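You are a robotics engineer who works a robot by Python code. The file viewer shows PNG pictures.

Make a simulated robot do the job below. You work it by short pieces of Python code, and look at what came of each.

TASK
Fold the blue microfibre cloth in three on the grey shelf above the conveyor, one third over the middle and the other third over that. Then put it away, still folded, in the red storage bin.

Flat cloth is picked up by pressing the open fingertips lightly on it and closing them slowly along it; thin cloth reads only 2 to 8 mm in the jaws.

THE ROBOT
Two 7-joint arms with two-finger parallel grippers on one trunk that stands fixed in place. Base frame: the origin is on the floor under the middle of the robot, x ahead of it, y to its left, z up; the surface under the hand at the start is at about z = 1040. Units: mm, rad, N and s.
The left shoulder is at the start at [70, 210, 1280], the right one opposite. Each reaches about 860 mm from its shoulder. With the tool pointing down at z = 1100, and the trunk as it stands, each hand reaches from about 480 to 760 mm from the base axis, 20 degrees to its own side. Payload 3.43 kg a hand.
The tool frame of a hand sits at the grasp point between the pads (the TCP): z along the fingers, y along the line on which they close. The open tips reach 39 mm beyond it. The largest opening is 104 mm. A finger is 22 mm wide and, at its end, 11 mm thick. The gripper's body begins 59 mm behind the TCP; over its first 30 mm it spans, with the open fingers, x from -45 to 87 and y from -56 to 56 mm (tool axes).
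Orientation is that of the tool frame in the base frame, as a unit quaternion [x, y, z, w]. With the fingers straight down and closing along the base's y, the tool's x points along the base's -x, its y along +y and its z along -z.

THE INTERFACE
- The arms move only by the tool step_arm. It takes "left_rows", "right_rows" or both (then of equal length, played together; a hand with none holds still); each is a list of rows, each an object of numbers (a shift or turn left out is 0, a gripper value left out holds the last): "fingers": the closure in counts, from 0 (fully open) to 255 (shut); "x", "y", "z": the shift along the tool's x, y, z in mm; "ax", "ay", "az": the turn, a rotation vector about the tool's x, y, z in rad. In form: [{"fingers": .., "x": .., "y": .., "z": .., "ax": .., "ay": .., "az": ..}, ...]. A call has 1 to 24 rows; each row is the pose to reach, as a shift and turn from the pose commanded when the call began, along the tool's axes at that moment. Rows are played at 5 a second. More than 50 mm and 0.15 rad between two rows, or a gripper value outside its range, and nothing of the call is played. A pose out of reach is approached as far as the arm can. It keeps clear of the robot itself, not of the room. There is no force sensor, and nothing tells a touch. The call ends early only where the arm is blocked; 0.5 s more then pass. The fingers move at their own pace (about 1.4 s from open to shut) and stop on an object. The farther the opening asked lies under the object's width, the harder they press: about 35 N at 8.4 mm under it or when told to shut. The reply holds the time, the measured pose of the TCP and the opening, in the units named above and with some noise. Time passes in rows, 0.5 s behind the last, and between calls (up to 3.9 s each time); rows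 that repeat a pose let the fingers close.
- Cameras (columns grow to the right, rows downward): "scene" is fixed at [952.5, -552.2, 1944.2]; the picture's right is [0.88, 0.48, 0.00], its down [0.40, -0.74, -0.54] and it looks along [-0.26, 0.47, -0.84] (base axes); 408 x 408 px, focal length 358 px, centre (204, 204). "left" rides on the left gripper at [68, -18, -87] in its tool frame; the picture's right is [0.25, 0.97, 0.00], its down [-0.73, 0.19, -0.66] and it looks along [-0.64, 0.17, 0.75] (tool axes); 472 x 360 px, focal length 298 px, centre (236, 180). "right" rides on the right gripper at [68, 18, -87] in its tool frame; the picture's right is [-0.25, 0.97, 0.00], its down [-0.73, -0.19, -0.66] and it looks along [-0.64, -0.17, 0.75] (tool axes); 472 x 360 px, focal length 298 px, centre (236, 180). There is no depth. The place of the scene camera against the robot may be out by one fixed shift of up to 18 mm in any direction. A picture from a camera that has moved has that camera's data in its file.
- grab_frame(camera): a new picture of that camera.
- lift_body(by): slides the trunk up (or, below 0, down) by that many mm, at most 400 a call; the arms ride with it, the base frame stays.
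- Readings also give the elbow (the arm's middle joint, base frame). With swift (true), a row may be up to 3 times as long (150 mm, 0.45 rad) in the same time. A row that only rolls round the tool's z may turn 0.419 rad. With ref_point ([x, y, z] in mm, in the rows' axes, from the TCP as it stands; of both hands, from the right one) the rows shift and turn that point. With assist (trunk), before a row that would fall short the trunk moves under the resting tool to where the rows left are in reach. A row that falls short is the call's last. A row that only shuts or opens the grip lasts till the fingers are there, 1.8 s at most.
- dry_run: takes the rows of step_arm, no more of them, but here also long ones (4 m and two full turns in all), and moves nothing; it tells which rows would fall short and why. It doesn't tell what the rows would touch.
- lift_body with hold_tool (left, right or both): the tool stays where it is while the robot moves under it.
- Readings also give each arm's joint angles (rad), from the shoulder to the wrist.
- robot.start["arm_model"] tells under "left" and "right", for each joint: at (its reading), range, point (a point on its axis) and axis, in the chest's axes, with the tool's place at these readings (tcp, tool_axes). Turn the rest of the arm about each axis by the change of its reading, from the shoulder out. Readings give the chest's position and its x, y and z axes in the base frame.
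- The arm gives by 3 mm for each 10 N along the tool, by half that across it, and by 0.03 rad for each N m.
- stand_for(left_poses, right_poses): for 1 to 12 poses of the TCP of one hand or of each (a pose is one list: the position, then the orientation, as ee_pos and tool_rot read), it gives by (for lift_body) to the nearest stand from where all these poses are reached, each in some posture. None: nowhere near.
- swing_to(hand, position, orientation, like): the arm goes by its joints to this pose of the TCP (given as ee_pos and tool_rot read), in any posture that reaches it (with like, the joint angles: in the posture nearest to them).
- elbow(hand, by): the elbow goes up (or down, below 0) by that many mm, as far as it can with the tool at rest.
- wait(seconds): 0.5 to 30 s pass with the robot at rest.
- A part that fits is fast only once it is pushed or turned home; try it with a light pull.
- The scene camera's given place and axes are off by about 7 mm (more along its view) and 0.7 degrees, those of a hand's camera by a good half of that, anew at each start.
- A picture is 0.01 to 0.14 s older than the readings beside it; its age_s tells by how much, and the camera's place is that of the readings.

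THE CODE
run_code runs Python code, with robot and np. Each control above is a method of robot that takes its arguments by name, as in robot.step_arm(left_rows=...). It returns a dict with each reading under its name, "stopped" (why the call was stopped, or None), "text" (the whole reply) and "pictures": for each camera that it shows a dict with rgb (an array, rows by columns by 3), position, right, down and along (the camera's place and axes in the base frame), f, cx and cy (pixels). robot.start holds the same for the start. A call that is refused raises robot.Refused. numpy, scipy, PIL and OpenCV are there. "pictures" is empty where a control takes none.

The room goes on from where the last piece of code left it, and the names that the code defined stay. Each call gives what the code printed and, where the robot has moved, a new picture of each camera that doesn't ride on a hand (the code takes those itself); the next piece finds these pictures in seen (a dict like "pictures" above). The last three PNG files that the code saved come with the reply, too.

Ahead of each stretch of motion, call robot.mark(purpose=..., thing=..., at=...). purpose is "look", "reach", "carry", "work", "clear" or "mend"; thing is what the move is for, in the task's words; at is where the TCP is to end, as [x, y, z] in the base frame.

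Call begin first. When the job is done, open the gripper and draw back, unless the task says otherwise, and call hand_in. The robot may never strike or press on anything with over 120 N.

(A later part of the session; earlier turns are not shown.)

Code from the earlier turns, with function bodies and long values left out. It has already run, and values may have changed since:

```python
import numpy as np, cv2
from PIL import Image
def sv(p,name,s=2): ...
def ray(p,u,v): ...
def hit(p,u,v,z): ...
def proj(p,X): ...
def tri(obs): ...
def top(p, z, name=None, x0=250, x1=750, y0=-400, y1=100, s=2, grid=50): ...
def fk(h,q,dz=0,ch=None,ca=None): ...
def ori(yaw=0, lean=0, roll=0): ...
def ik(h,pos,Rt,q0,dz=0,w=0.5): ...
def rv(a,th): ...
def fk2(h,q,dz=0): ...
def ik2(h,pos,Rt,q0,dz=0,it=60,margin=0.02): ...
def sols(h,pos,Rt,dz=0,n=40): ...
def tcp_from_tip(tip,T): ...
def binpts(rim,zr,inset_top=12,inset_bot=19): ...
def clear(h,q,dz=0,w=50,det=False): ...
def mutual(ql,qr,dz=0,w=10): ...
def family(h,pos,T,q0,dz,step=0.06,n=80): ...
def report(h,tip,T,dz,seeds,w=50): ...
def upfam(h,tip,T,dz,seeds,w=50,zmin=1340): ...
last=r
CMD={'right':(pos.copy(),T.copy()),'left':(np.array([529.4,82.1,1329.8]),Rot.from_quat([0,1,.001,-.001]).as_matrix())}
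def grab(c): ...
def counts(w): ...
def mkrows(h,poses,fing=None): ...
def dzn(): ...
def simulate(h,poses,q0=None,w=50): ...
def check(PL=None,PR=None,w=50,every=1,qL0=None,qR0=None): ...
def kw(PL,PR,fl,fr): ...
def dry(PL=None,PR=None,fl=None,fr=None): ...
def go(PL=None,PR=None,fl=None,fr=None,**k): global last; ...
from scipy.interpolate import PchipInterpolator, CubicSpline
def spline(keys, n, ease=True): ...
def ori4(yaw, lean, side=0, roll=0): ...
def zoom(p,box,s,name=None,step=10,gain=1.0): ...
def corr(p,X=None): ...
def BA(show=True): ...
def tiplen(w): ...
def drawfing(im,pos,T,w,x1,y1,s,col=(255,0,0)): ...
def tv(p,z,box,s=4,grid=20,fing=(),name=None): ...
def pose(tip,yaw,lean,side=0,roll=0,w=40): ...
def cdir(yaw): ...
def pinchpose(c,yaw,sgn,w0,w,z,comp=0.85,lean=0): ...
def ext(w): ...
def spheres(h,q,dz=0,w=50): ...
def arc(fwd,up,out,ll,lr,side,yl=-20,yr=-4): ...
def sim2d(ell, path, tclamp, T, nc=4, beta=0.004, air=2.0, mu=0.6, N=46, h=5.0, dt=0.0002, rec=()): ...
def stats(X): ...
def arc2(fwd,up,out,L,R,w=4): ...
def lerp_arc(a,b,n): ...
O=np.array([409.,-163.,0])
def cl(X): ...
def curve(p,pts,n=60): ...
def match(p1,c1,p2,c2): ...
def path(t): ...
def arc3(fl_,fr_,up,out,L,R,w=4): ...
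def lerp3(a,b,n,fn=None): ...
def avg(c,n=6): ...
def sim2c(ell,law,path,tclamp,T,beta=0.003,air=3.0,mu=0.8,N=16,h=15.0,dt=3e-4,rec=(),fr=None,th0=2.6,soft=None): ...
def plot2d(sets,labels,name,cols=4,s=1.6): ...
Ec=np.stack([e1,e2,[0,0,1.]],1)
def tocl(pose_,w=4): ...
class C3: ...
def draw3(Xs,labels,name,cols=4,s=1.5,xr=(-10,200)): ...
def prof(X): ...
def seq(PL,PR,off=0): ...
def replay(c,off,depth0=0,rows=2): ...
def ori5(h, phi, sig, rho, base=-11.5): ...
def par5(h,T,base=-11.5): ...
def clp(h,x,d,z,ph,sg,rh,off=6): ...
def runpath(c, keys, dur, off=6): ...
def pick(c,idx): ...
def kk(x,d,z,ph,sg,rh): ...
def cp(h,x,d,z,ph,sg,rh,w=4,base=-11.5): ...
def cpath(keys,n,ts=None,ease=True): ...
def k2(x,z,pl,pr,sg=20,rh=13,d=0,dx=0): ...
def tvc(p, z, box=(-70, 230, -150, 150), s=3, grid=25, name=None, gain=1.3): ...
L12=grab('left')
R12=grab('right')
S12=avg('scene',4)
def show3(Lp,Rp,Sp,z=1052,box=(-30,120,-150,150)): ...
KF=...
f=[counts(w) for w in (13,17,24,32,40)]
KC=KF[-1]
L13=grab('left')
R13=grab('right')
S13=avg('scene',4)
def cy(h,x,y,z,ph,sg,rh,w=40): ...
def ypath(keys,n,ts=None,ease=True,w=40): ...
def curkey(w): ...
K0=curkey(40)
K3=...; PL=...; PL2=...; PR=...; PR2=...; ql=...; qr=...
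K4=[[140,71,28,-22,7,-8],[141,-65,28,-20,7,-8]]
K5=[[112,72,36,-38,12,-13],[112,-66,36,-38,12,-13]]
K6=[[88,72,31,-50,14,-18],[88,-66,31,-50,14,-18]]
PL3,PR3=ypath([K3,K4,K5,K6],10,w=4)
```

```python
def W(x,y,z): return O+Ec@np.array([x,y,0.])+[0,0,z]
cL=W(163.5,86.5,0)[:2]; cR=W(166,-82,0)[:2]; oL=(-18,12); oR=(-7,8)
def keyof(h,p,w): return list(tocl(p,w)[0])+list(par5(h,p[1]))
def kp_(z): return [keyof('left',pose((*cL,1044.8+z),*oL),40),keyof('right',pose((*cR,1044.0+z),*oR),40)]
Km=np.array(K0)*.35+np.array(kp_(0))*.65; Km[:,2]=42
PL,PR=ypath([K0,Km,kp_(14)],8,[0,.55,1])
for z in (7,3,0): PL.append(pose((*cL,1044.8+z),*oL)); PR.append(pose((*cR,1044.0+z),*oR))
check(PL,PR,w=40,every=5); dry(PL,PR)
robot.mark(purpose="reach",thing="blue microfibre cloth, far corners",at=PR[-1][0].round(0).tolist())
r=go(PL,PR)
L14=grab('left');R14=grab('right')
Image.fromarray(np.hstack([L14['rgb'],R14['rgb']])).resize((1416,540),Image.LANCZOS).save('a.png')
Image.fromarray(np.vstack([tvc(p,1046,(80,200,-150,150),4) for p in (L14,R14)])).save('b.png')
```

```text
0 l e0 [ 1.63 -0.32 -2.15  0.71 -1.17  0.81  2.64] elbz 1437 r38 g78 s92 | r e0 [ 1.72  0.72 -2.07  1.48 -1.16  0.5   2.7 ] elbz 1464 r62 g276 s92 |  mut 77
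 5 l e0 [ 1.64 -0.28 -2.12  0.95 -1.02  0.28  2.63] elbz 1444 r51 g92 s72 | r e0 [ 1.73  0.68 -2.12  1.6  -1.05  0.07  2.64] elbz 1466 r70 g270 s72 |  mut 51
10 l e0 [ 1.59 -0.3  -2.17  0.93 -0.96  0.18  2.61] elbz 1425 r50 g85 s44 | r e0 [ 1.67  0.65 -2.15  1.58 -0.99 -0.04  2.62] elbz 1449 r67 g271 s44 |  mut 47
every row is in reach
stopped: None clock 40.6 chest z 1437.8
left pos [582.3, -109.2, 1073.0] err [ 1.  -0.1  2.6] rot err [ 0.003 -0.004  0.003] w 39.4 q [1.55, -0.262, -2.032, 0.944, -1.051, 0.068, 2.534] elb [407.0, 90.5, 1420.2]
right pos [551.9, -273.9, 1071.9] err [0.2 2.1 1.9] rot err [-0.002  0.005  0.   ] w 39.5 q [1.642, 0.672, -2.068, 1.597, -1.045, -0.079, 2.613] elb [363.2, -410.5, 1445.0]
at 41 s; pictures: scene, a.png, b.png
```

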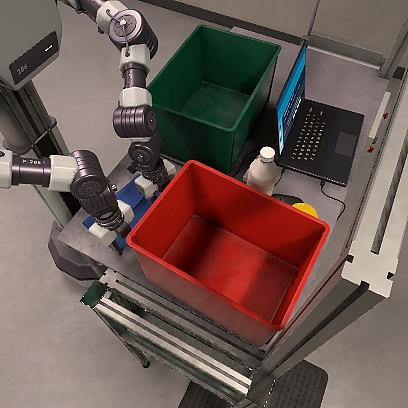

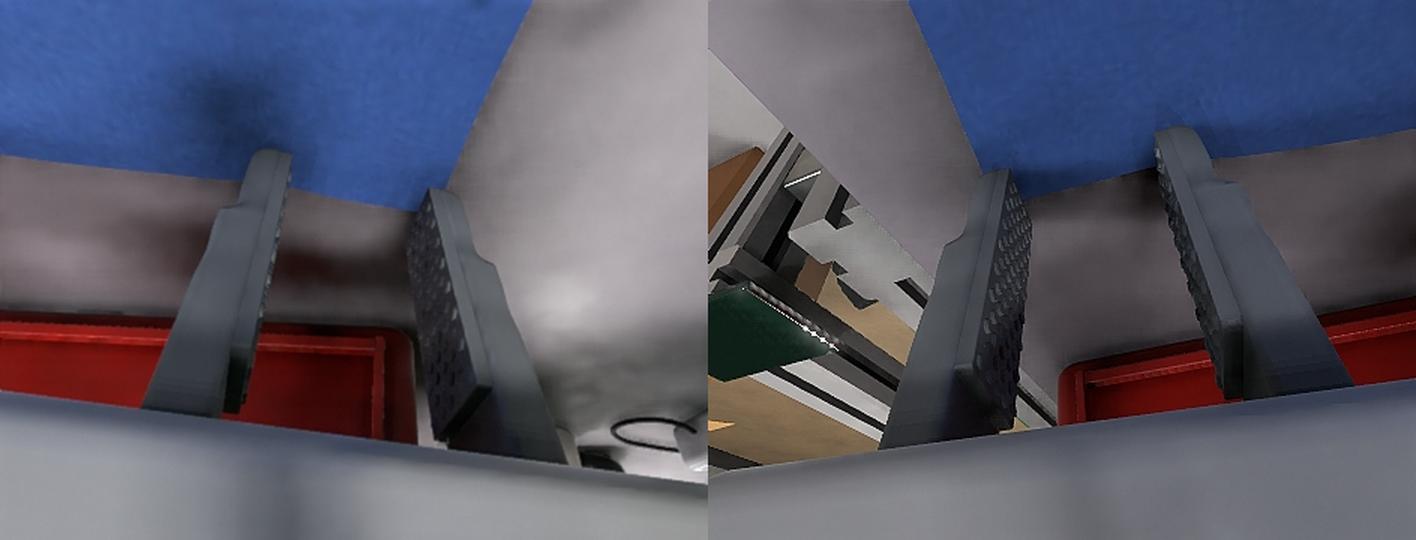

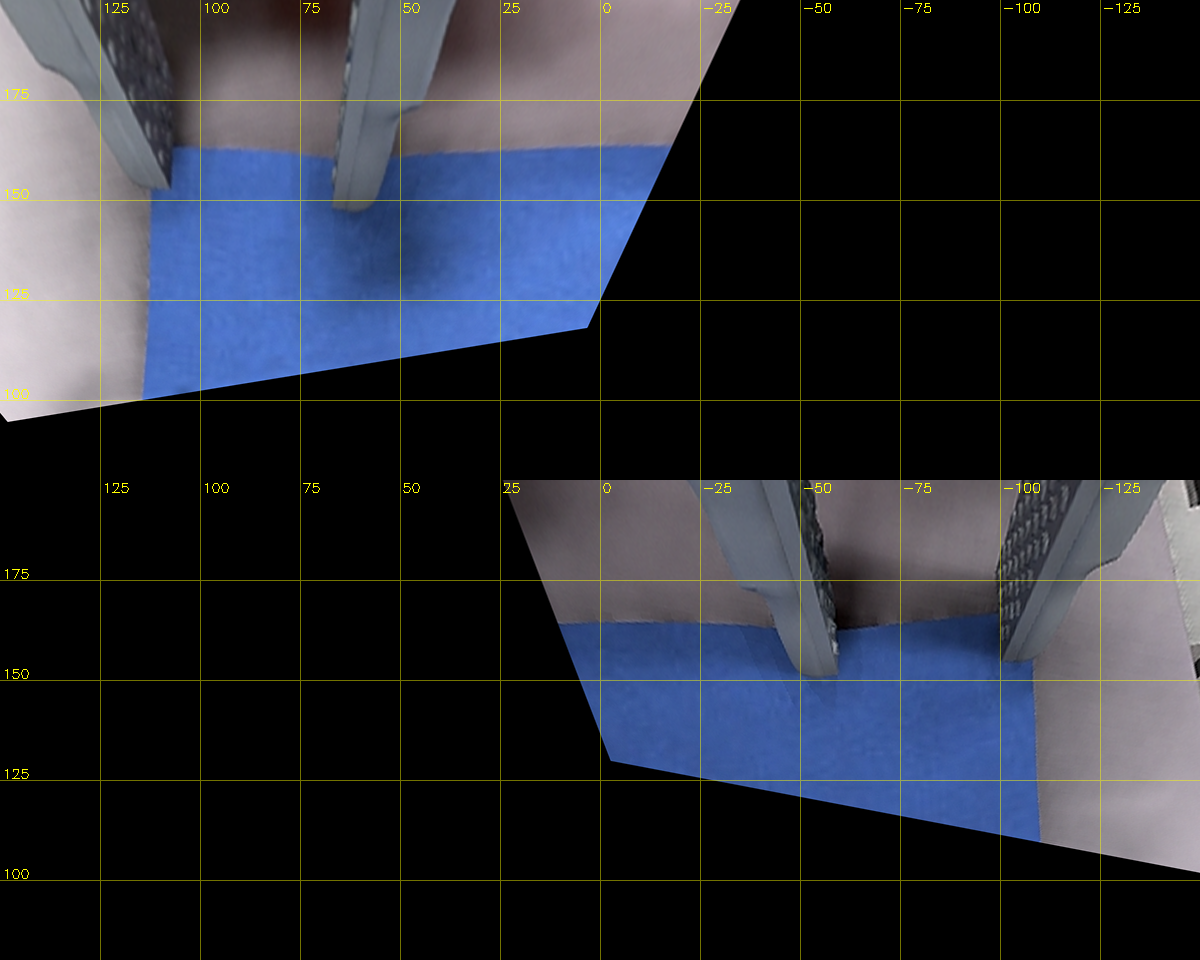

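```python
ws=[36,32,28,24,20,16,12,8,4,4,4]; fw=[40,36,32,28,24,20,16,12,8,0,0]
PL=[pinchpose(cL,oL[0],-1,40,w,1044.0,comp=.8,lean=oL[1]) for w in ws]; PR=[pinchpose(cR,oR[0],1,40,w,1043.1,comp=.8,lean=oR[1]) for w in ws]
f=[counts(w) for w in fw]; dry(PL,PR,f,f)
robot.mark(purpose="work",thing="blue microfibre cloth, pinch far corners",at=PR[-1][0].round(0).tolist())
r=go(PL,PR,f,f)
K3=curkey(4); print(np.round(K3,1)); yl,yr=K3[0][1],K3[1][1]
def kb_(x,z,ph,sg,rh,o=1.5): return [[x-.5,yl+o,z,ph-1,sg*.75,rh],[x+.5,yr-o,z,ph+1,sg,rh]]
KA=[K3,kb_(159,15,-13,3,-6,.5),kb_(146,32,-20,7,-8),kb_(128,42,-29,10,-11,2.5)]
PL,PR=ypath(KA,7,w=4)
if 2.5<r['left_width']<10 and 2.5<r['right_width']<10:
    check(PL,PR,w=4,every=6)
    robot.mark(purpose="work",thing="blue microfibre cloth, fold far third",at=PR[-1][0].round(0).tolist())
    r=go(PL,PR); KC=KA[-1]
L15=grab('left');R15=grab('right');S15=avg('scene',4)
Image.fromarray(np.hstack([L15['rgb'],R15['rgb']])).resize((1416,540),Image.LANCZOS).save('a.png'); zoom(S15,(50,140,190,280),7,'b.png',gain=1.5); tvc(S15,1050,name='c.png');
```

```text
every row is in reach
stopped: None clock 48.9 chest z 1437.6
left pos [574.9, -121.9, 1070.6] err [-2.1  1.   1.9] rot err [0.002 0.    0.005] w 8.3 q [1.539, -0.297, -2.03, 0.915, -1.063, 0.068, 2.539] elb [398.5, 79.2, 1417.3]
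right pos [553.7, -261.1, 1068.5] err [0.1 0.6 0.3] rot err [-0.     0.007  0.   ] w 8.1 q [1.63, 0.642, -2.058, 1.588, -1.052, -0.082, 2.634] elb [368.6, -402.1, 1441.2]
[[161.9  72.2   0.5 -11.9   1.3  -6.4]
 [164.9 -67.6  -0.4  -8.    0.6  -4.5]]
 0 l e0 [ 1.53 -0.32 -2.04  0.86 -1.06  0.09  2.52] elbz 1412 r55 g84 s48 | r e0 [ 1.63  0.66 -2.06  1.59 -1.03 -0.1   2.62] elbz 1441 r69 g258 s47 |  mut 20
 6 l e0 [ 1.61 -0.07 -1.98  1.57 -0.94 -0.45  2.73] elbz 1441 r113 g57 s81 | r e0 [ 1.65  0.94 -2.06  2.08 -0.82 -0.56  2.51] elbz 1441 r139 g256 s81 |  mut 53
stopped: None clock 50.8 chest z 1434.2
left pos [534.8, -107.8, 1107.1] err [-2.4  1.7 -0.1] rot err [ 0.004 -0.001 -0.004] w 8.9 q [1.587, -0.033, -1.915, 1.613, -0.998, -0.497, 2.73] elb [423.5, 169.8, 1427.9]
right pos [509.4, -258.0, 1108.0] err [0.8 1.3 0.5] rot err [-0.003 -0.005  0.004] w 4.4 q [1.672, 0.935, -2.072, 2.115, -0.834, -0.578, 2.543] elb [302.2, -480.4, 1442.6]
at 51 s; pictures: scene, a.png, b.png, c.png
```

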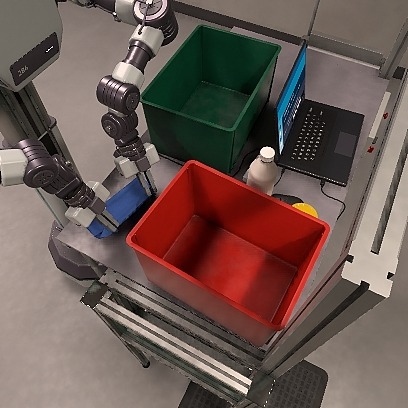

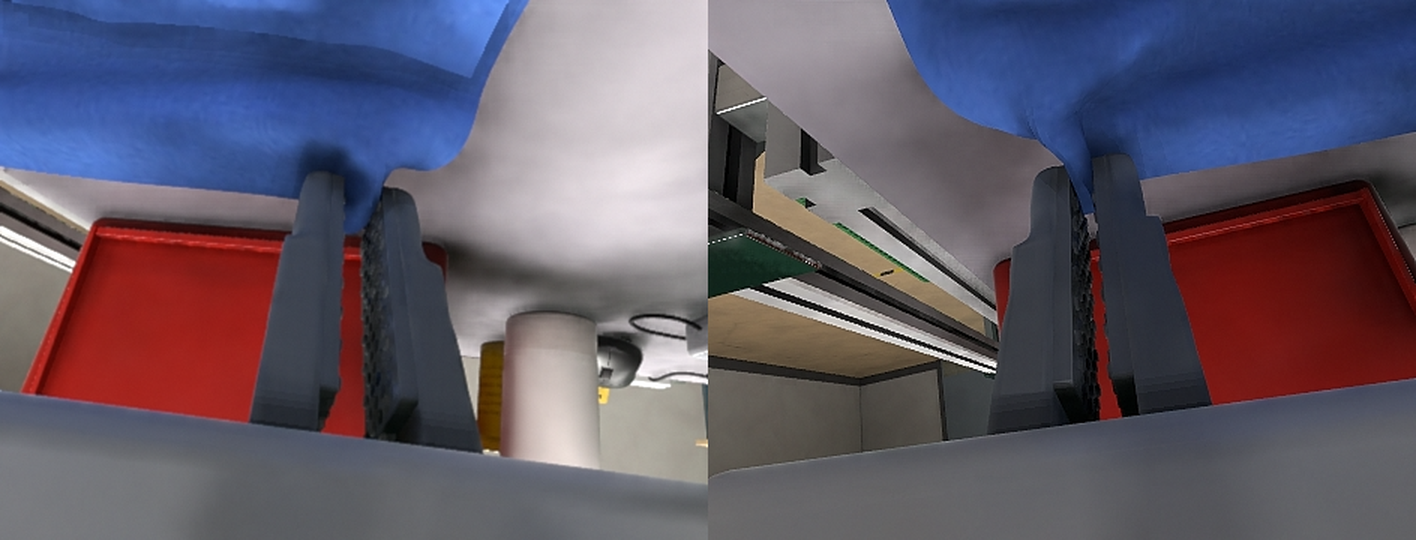

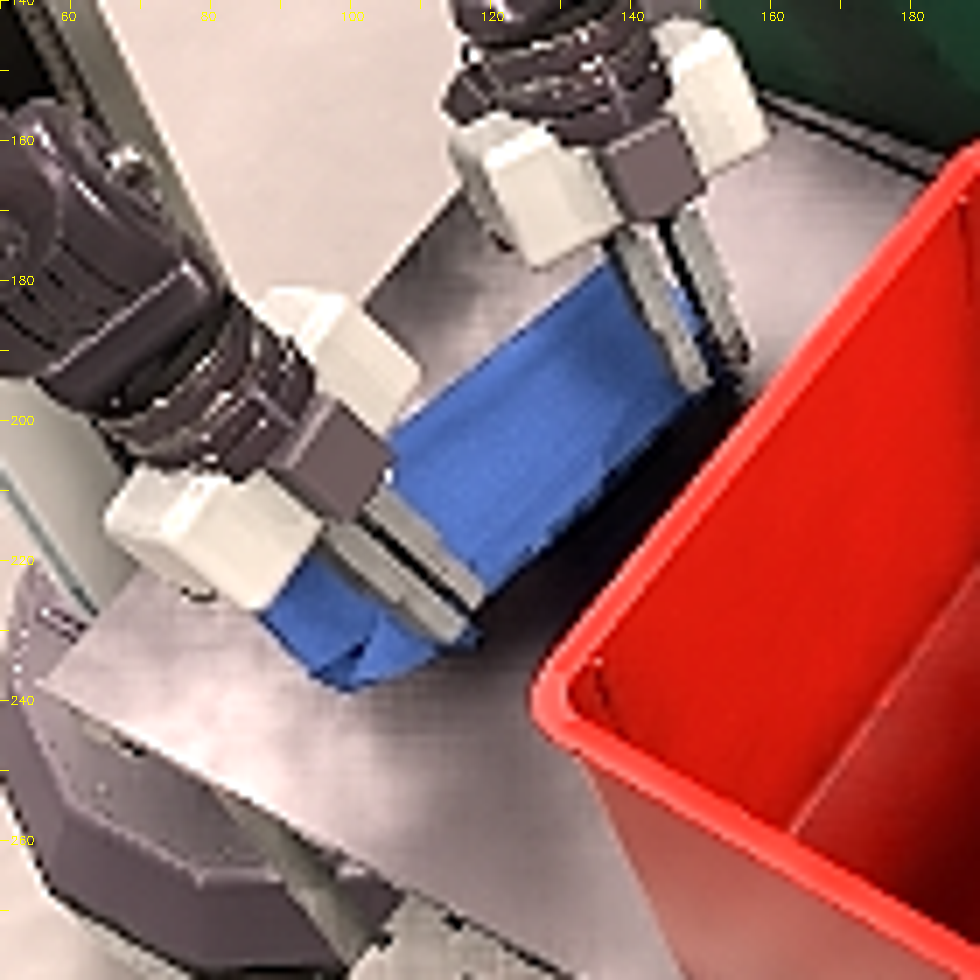

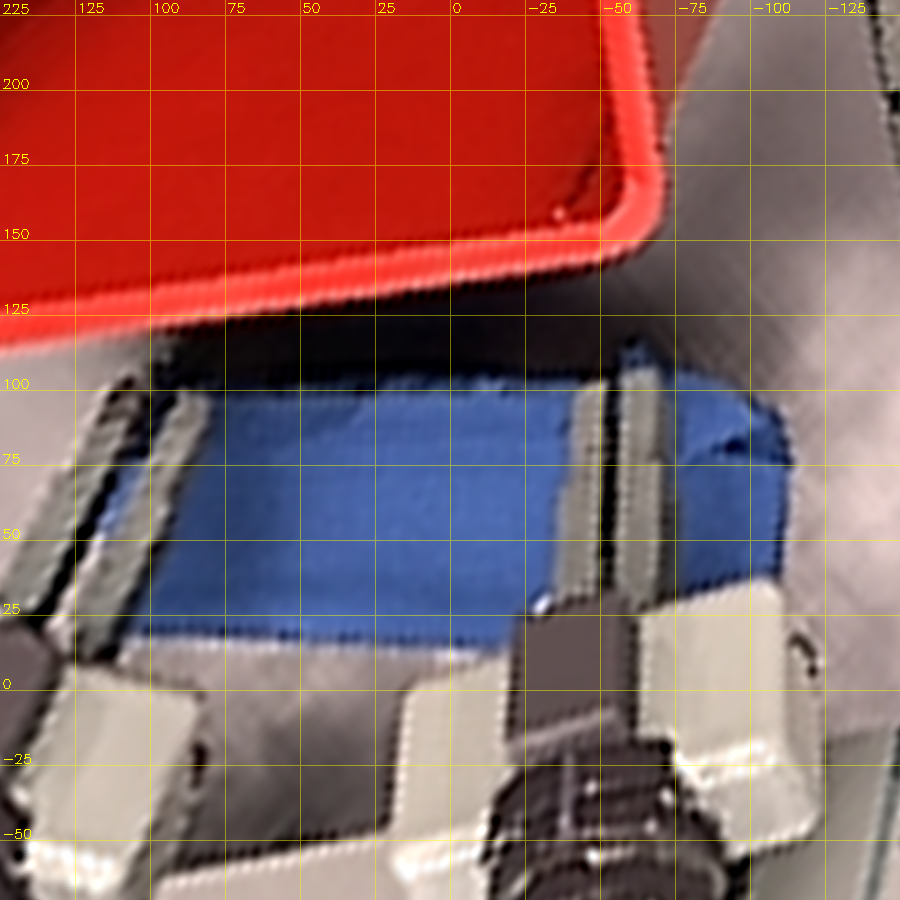

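```python
def avgf(c,n=12,gam=.5):
    ps=[robot.grab_frame(camera=c)['pictures'][c] for i in range(n)]; p=dict(ps[0]); p['cam']=c; m=np.mean([q['rgb'] for q in ps],0)/255; p['rgb']=(255*m**gam).round().astype(np.uint8); return p
Sg=avgf('scene'); zoom(Sg,(80,165,170,255),11,'a.png'); tvc(Sg,1048,(0,160,-150,150),4,name='b.png',gain=1.2)
Lg=avgf('left',4,.7);Rg=avgf('right',4,.7)
Image.fromarray(np.vstack([tvc(p,1054,(40,180,-150,150),4,gain=1) for p in (Lg,Rg)])).save('c.png')
```

```text
at 51 s; pictures: a.png, b.png, c.png
```

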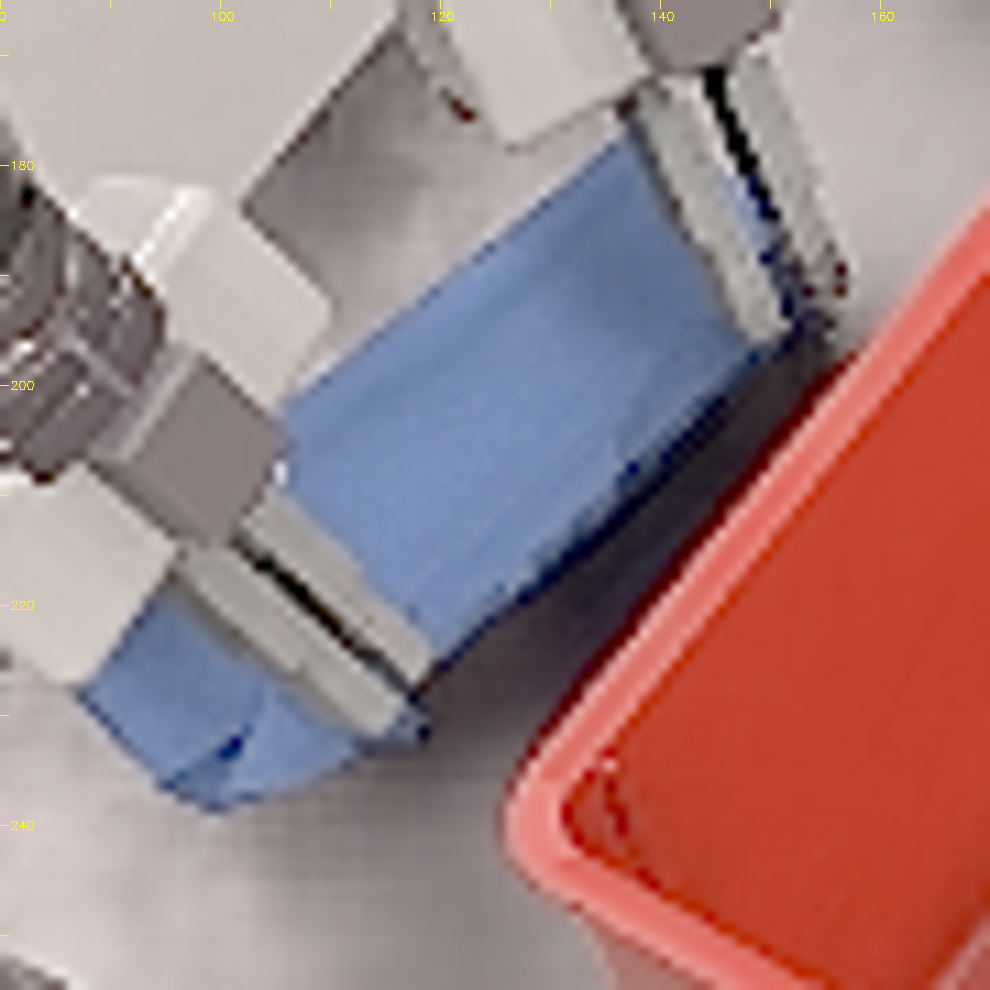

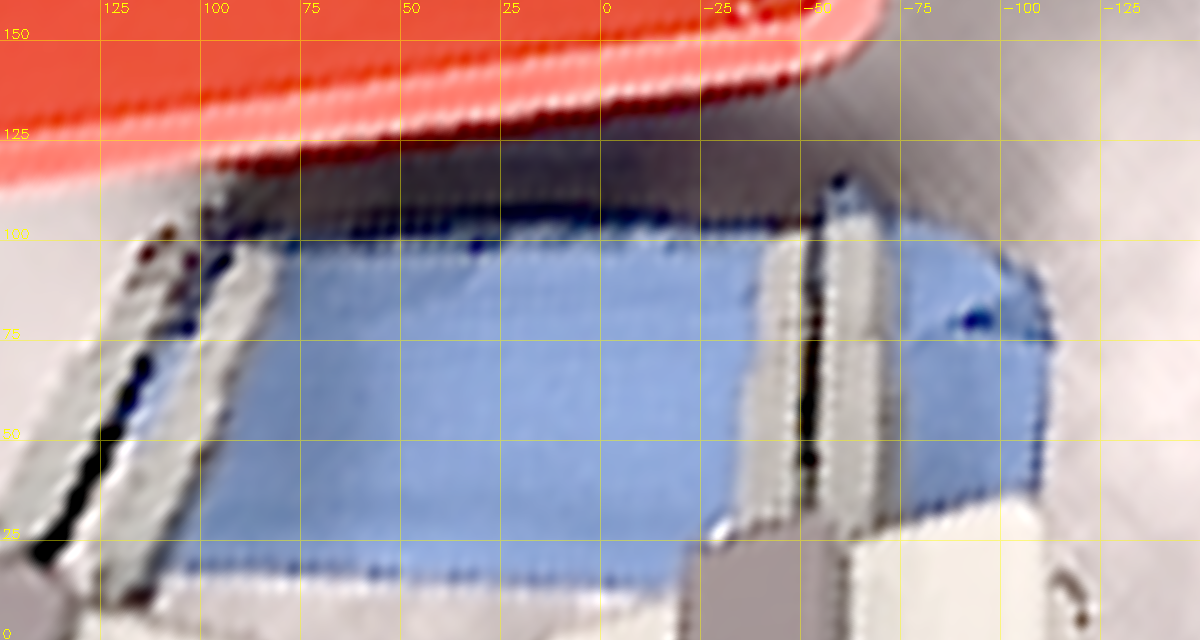

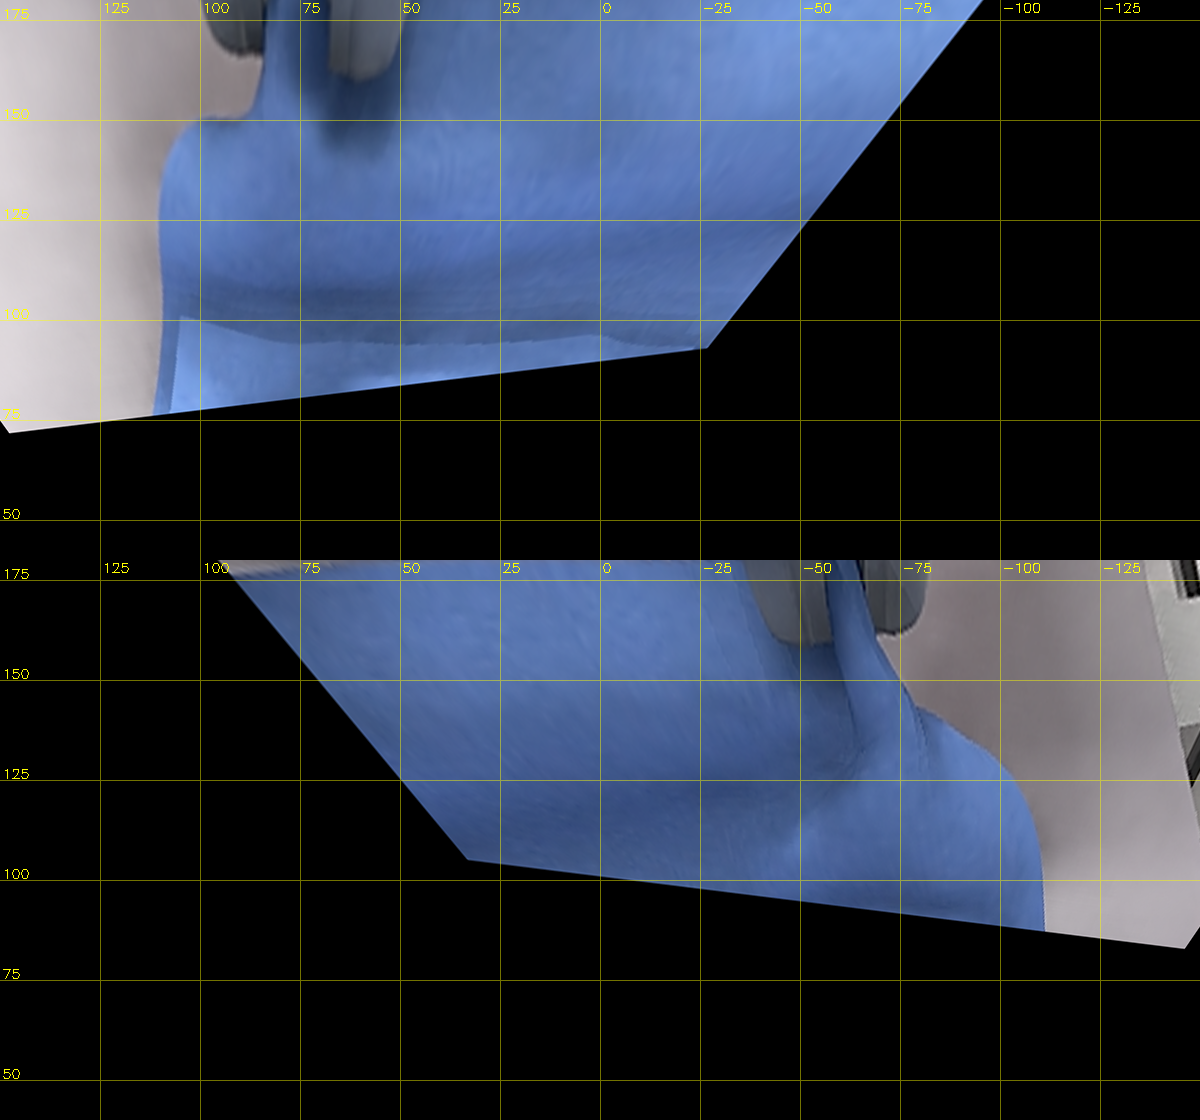

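```python
KA=[KC,kb_(113,43,-36,12,-14,3),kb_(99,39,-43,13,-17,3.5)]
PL,PR=ypath(KA,5,w=4); check(PL,PR,w=4,every=4); dry(PL,PR)
robot.mark(purpose="work",thing="blue microfibre cloth, fold far third",at=PR[-1][0].round(0).tolist())
r=go(PL,PR); KC=KA[-1]
L16=grab('left');R16=grab('right');S16=avgf('scene')
Image.fromarray(np.hstack([L16['rgb'],R16['rgb']])).resize((1416,540),Image.LANCZOS).save('a.png'); zoom(S16,(80,165,170,255),11,'b.png'); tvc(S16,1052,(0,160,-150,150),4,name='c.png',gain=1.2);
```

```text
0 l e0 [ 1.58 -0.04 -1.93  1.62 -0.97 -0.54  2.71] elbz 1427 r118 g51 s81 | r e0 [ 1.65  0.96 -2.08  2.13 -0.78 -0.62  2.47] elbz 1438 r145 g256 s81 |  mut 56
 4 l e0 [ 1.55 -0.03 -2.03  1.82 -0.91 -0.89  2.72] elbz 1414 r147 g36 s52 | r e0 [ 1.46  1.09 -2.08  2.27 -0.37 -0.95  1.99] elbz 1399 r173 g257 s56 |  mut 66
every row is in reach
stopped: None clock 52.5 chest z 1434.4
left pos [501.8, -101.2, 1101.1] err [-2.7 -0.4  0.7] rot err [ 0.013 -0.003 -0.006] w 4.2 q [1.522, -0.002, -1.979, 1.855, -0.962, -0.927, 2.714] elb [424.3, 179.6, 1405.9]
right pos [475.3, -252.9, 1101.1] err [0.3 1.9 0.3] rot err [-0.006 -0.001  0.002] w 4.4 q [1.452, 1.091, -2.066, 2.29, -0.384, -0.965, 1.995] elb [251.9, -512.6, 1397.7]
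at 53 s; pictures: scene, a.png, b.png, c.png
```

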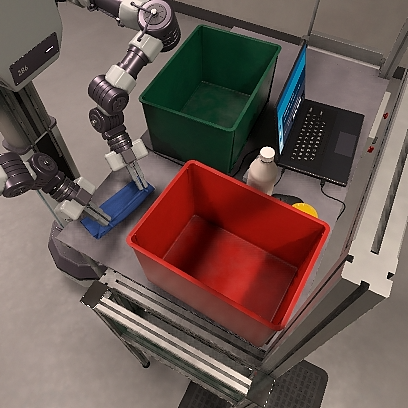

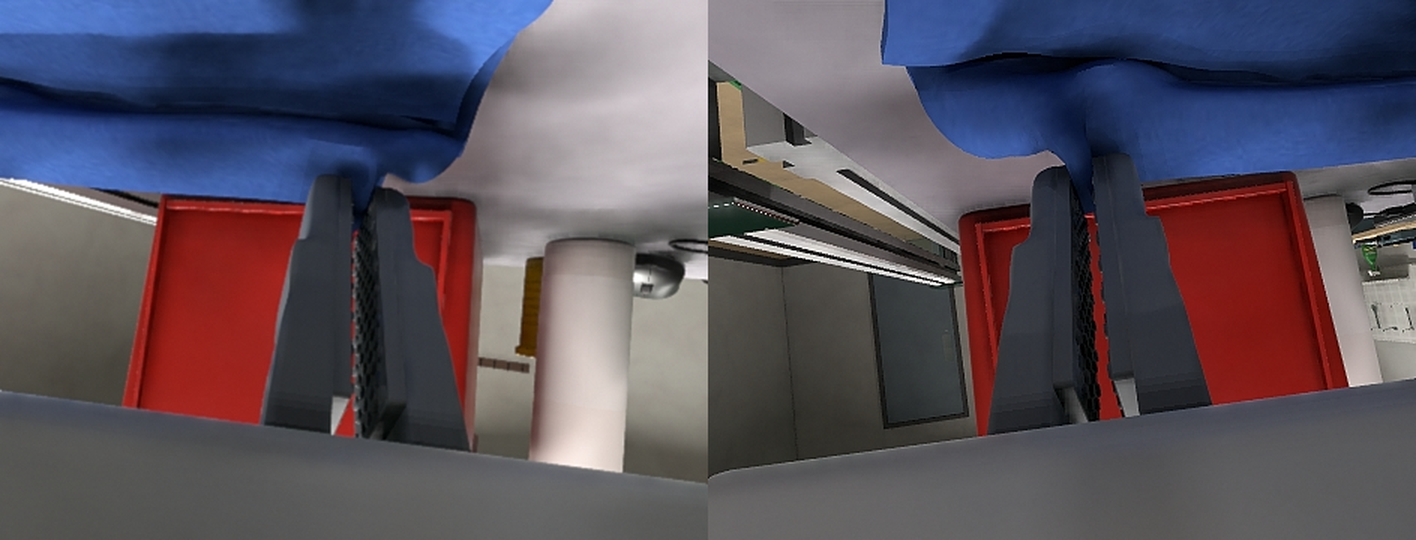

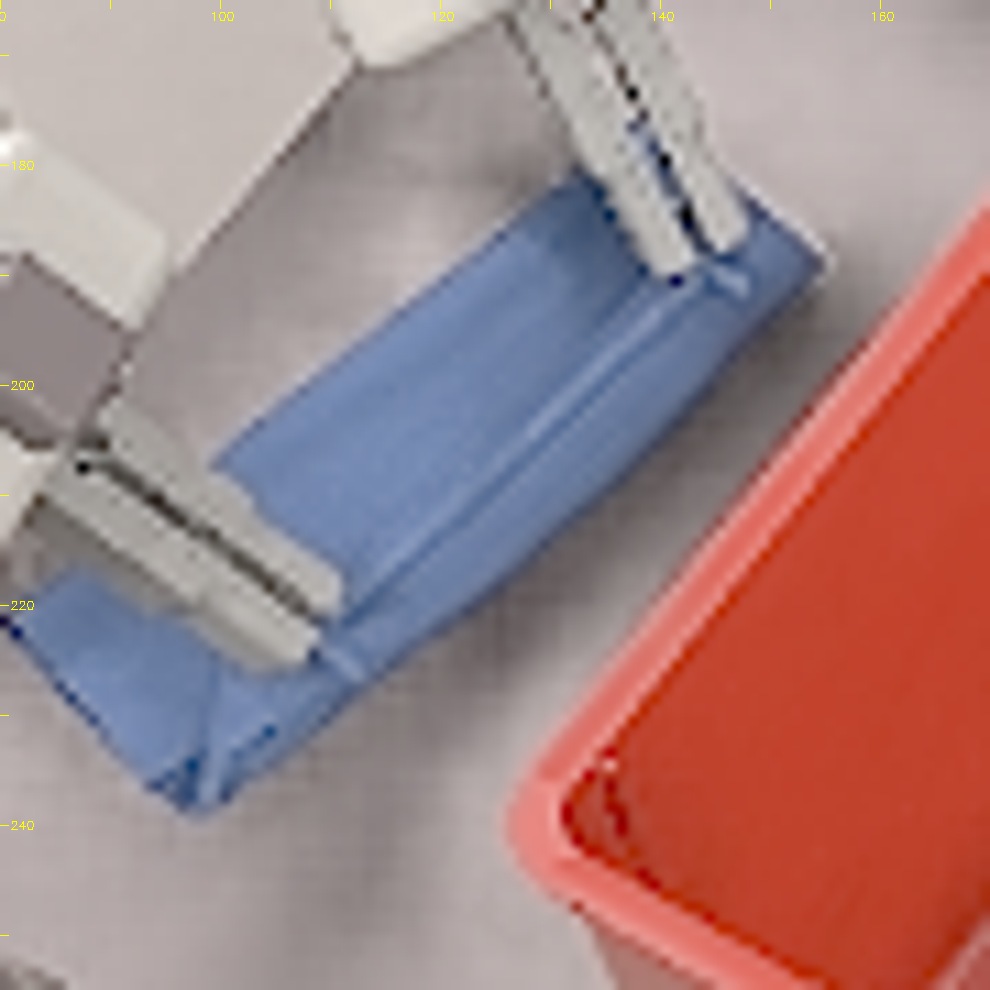

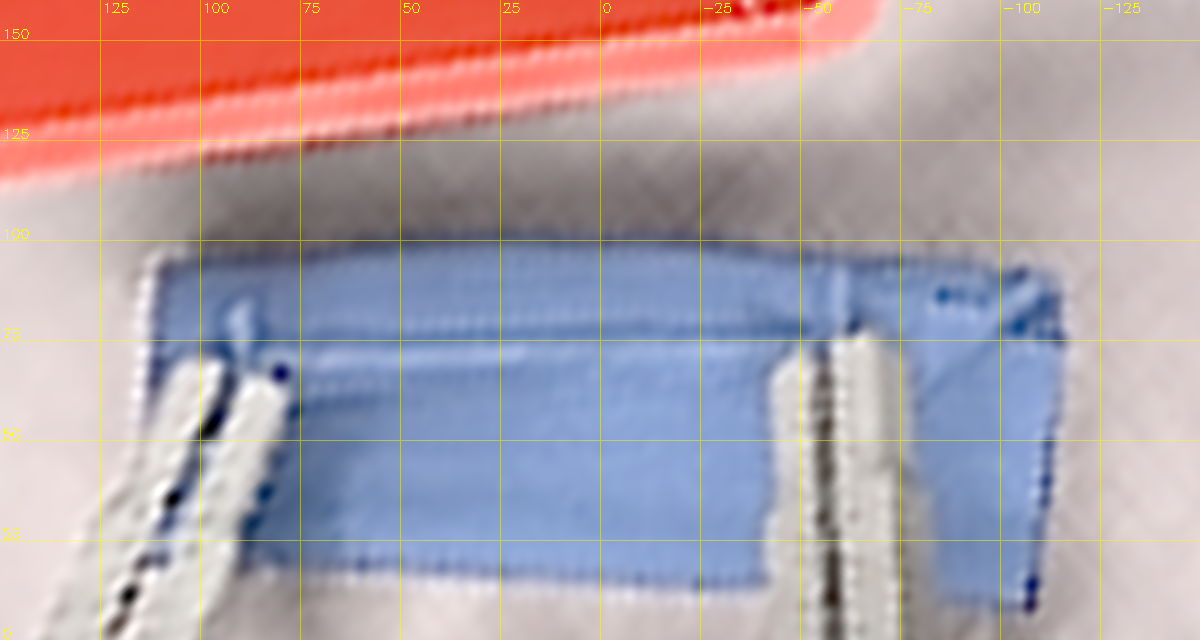

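```python
KA=[KC,kb_(85,34,-51,13,-19,3.5)]
PL,PR=ypath(KA,3,w=4); check(PL,PR,w=4,every=4); dry(PL,PR)
robot.mark(purpose="work",thing="blue microfibre cloth, fold far third",at=PR[-1][0].round(0).tolist())
r=go(PL,PR); KC=KA[-1]
L17=grab('left');R17=grab('right');S17=avgf('scene')
Image.fromarray(np.hstack([L17['rgb'],R17['rgb']])).resize((1416,540),Image.LANCZOS).save('a.png'); zoom(S17,(75,160,165,250),11,'b.png'); tvc(S17,1052,(-20,140,-150,150),4,name='c.png',gain=1.2);
```

```text
0 l e0 [ 1.51 -0.02 -2.01  1.84 -0.94 -0.98  2.69] elbz 1399 r152 g28 s45 | r e0 [ 1.37  1.12 -2.06  2.29 -0.21 -1.    1.8 ] elbz 1385 r178 g257 s49 |  mut 66
 2 l e0 [ 1.47 -0.04 -2.06  1.88 -0.94 -1.15  2.71] elbz 1386 r164 g22 s28 | r e0 [ 1.09  1.13 -2.    2.31  0.44 -1.06  1.14] elbz 1342 r190 g256 s36 |  mut 67
every row is in reach
stopped: None clock 53.6 chest z 1434.8
left pos [485.1, -98.0, 1094.5] err [-3.4 -0.4  1.6] rot err [ 0.01  -0.009 -0.008] w 4.2 q [1.408, 0.01, -1.983, 1.908, -0.963, -1.203, 2.637] elb [419.9, 187.0, 1366.5]
right pos [459.3, -251.4, 1094.2] err [0.3 0.2 0.9] rot err [-0.009 -0.001  0.006] w 4.4 q [1.061, 1.136, -1.991, 2.325, 0.483, -1.063, 1.1] elb [217.6, -520.9, 1336.8]
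at 54 s; pictures: scene, a.png, b.png, c.png
```

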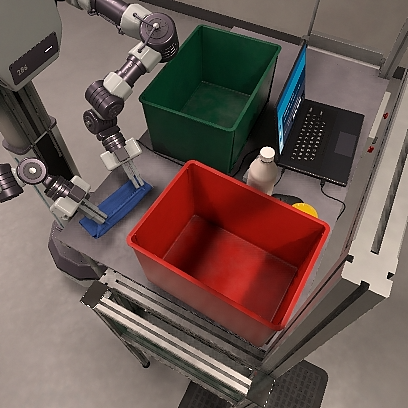

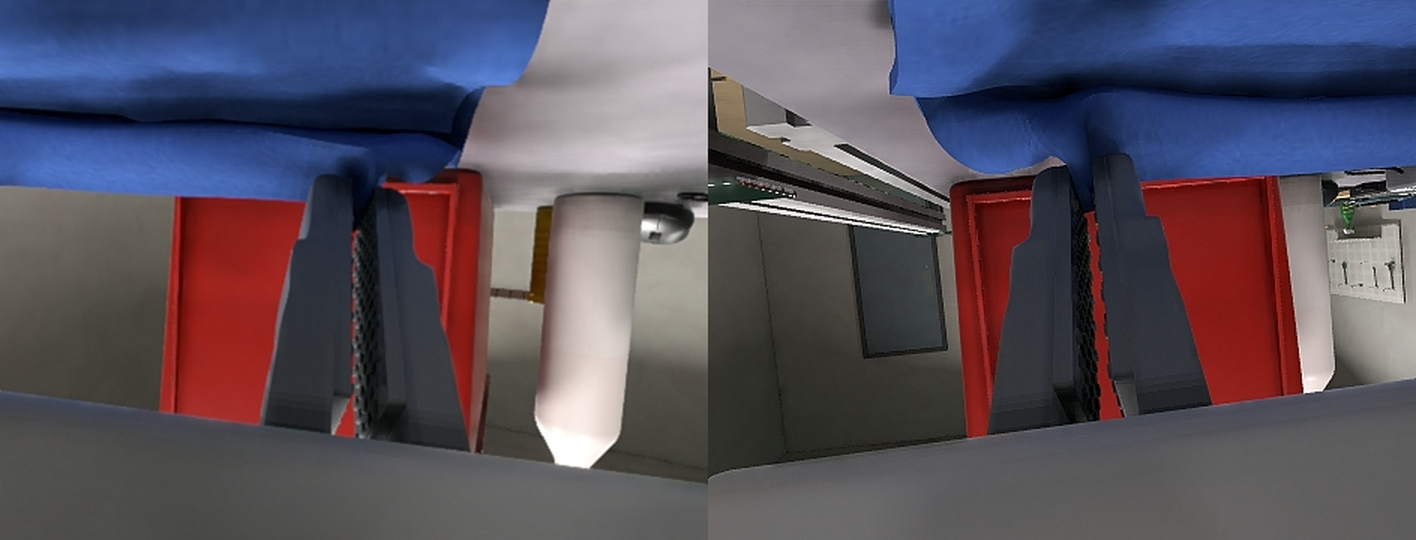

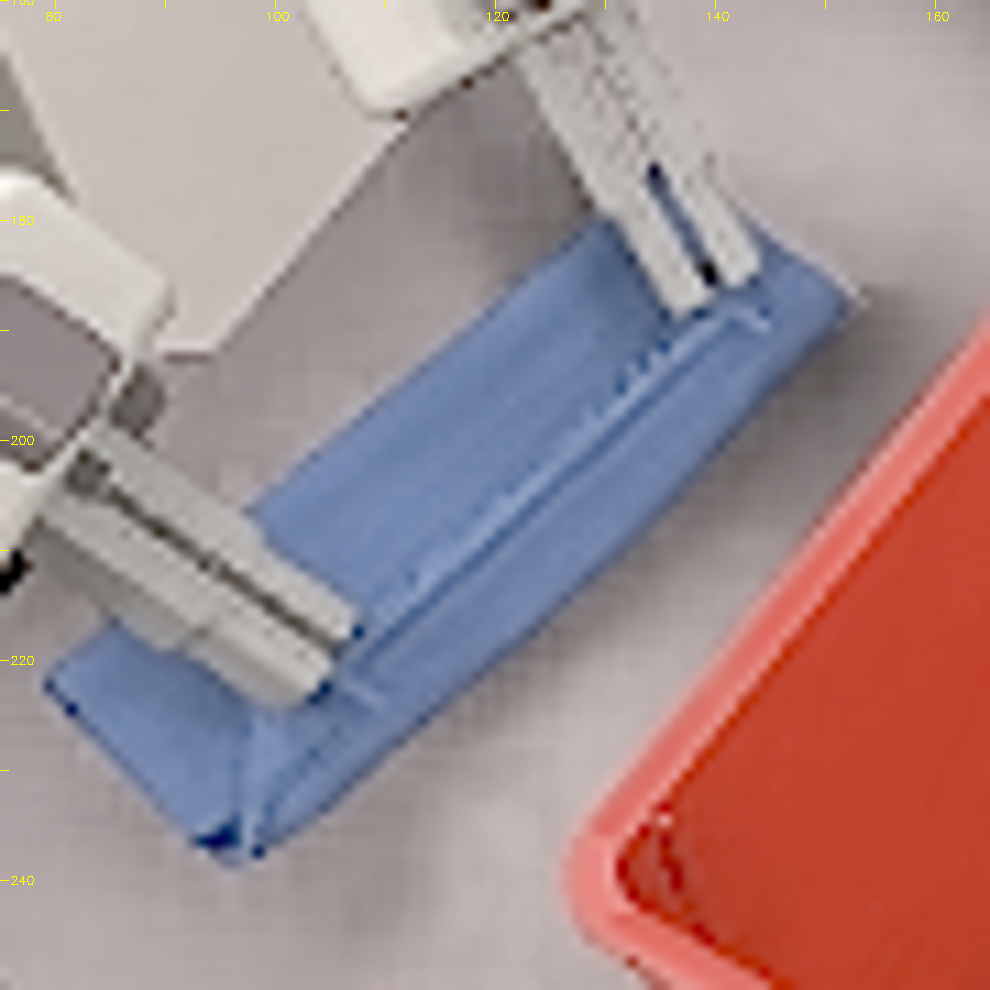

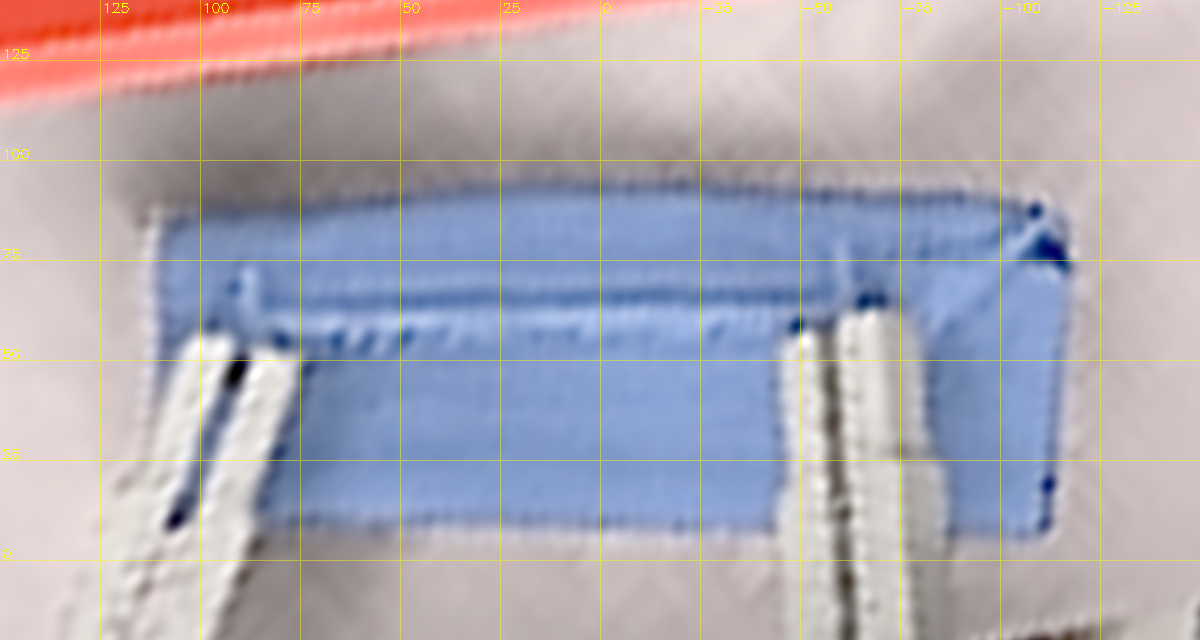

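```python
KF=[kb_(77,33,-51,12,-19,3.5),kb_(64,34,-50,11,-19,4),kb_(50,39,-47,10,-18,5),kb_(40,49,-43,9,-17,7),kb_(36,60,-39,8,-16,9)]
PL=[cy('left',*k[0],w=4) for k in KF];PR=[cy('right',*k[1],w=4) for k in KF]
f=[counts(w) for w in (13,17,24,34,46)]
check(PL,PR,w=30,every=1); dry(PL,PR,f,f)
```

```text
0 l e0 [ 1.37 -0.   -1.94  1.88 -1.08 -1.21  2.68] elbz 1353 r166 g13 s27 | r e0 [ 1.01  1.12 -1.98  2.33  0.58 -1.1   1.01] elbz 1330 r195 g253 s39 |  mut 64
 1 l e0 [ 1.3  -0.02 -1.84  1.9  -1.33 -1.24  2.83] elbz 1332 r178 g13 s31 | r e0 [ 0.95  1.11 -1.95  2.37  0.7  -1.15  0.88] elbz 1319 r208 g252 s50 |  mut 61
 2 l e4 [ 1.33 -0.04 -1.83  1.93 -1.46 -1.16  3.  ] elbz 1342 r189 g25 s45 | r e0 [ 1.12  1.12 -2.08  2.42  0.51 -1.22  1.13] elbz 1343 r221 g250 s67 |  mut 61
 3 l e10 [ 1.36 -0.02 -1.78  1.97 -1.46 -1.04  3.  ] elbz 1356 r193 g39 s64 | r e0 [ 1.74  0.89 -2.56  2.47 -0.27 -1.22  2.24] elbz 1450 r230 g247 s81 |  mut 64
 4 l e13 [ 1.41 -0.01 -1.74  1.98 -1.46 -0.9   3.  ] elbz 1373 r193 g56 s84 | r e0 [ 1.87  0.73 -2.56  2.5  -0.72 -1.11  2.83] elbz 1491 r232 g243 s94 |  mut 66
every row is in reach
at 54 s; pictures: scene
```

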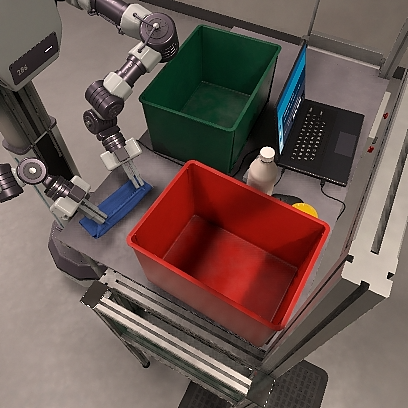

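```python
KF=[kb_(77,33,-49,13,-20,3.5),kb_(64,34,-44,13,-21,4),kb_(50,39,-37,12,-21,5),kb_(41,49,-30,11,-20,7),kb_(38,60,-24,10,-18,9)]
PL=[cy('left',*k[0],w=4) for k in KF];PR=[cy('right',*k[1],w=4) for k in KF]
check(PL,PR,w=30,every=1); dry(PL,PR,f,f)
sl=simulate('left',PL)
if min(clear('left',q,dzn(),30) for q,e in sl)>18 and max(e for q,e in sl)<2:
    robot.mark(purpose="clear",thing="blue microfibre cloth, far third",at=PR[-1][0].round(0).tolist())
    r=go(PL,PR,f,f); KC=KF[-1]
    L18=grab('left');R18=grab('right');S18=avgf('scene',8,.6)
    Image.fromarray(np.hstack([L18['rgb'],R18['rgb']])).resize((1416,540),Image.LANCZOS).save('a.png'); zoom(S18,(70,160,165,255),11,'b.png'); tvc(S18,1055,(-20,140,-150,150),4,name='c.png',gain=1.2);
```

```text
0 l e0 [ 1.4   0.01 -1.95  1.89 -1.03 -1.15  2.65] elbz 1364 r164 g18 s32 | r e0 [ 1.13  1.14 -2.02  2.33  0.32 -1.07  1.24] elbz 1350 r194 g255 s43 |  mut 67
 1 l e0 [ 1.4   0.   -1.88  1.91 -1.17 -1.06  2.73] elbz 1366 r174 g28 s44 | r e0 [ 1.34  1.14 -2.1   2.36 -0.13 -1.06  1.68] elbz 1381 r204 g256 s59 |  mut 69
 2 l e0 [ 1.43 -0.   -1.82  1.92 -1.29 -0.89  2.82] elbz 1378 r185 g46 s67 | r e0 [ 1.61  1.03 -2.22  2.4  -0.61 -0.97  2.26] elbz 1424 r215 g252 s74 |  mut 67
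 3 l e0 [ 1.47  0.   -1.75  1.92 -1.34 -0.71  2.85] elbz 1393 r190 g49 s86 | r e0 [ 1.76  0.96 -2.27  2.41 -0.81 -0.79  2.55] elbz 1458 r221 g247 s87 |  mut 68
 4 l e0 [ 1.5   0.01 -1.7   1.88 -1.37 -0.55  2.86] elbz 1406 r190 g51 s99 | r e0 [ 1.86  0.93 -2.27  2.39 -0.9  -0.6   2.68] elbz 1482 r214 g244 s99 |  mut 68
every row is in reach
at 54 s; pictures: scene
```

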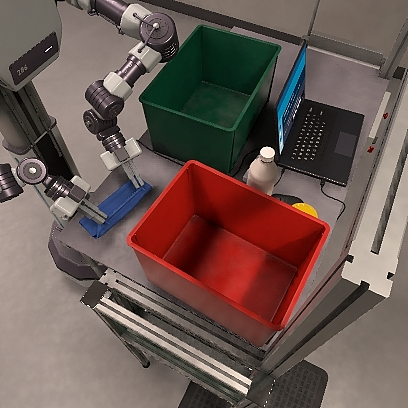

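```python
print(clear('left',np.array(last['left_joint angles']),dzn(),4,True))
robot.mark(purpose="clear",thing="blue microfibre cloth, far third",at=PR[-1][0].round(0).tolist())
r=go(PL,PR,f,f); KC=KF[-1]
L18=grab('left');R18=grab('right');S18=avgf('scene',8,.6)
Image.fromarray(np.hstack([L18['rgb'],R18['rgb']])).resize((1416,540),Image.LANCZOS).save('a.png'); zoom(S18,(70,160,165,255),11,'b.png'); tvc(S18,1055,(-20,140,-150,150),4,name='c.png',gain=1.2);
```

```text
{'red': (171, 7), 'green': (16, 1), 'shelf': (30, 6)}
stopped: None clock 55.8 chest z 1435.0
left pos [451.4, -84.6, 1126.3] err [-0.8  1.   0.1] rot err [-0.    -0.006  0.001] w 46.1 q [1.571, -0.002, -1.784, 1.922, -1.288, -0.532, 2.916] elb [419.9, 181.2, 1428.9]
right pos [418.5, -247.4, 1126.8] err [-2.5  0.7  0.4] rot err [-0.001  0.002 -0.002] w 46.2 q [1.805, 0.942, -2.182, 2.416, -0.983, -0.611, 2.728] elb [296.8, -479.4, 1475.3]
at 56 s; pictures: scene, a.png, b.png, c.png
```

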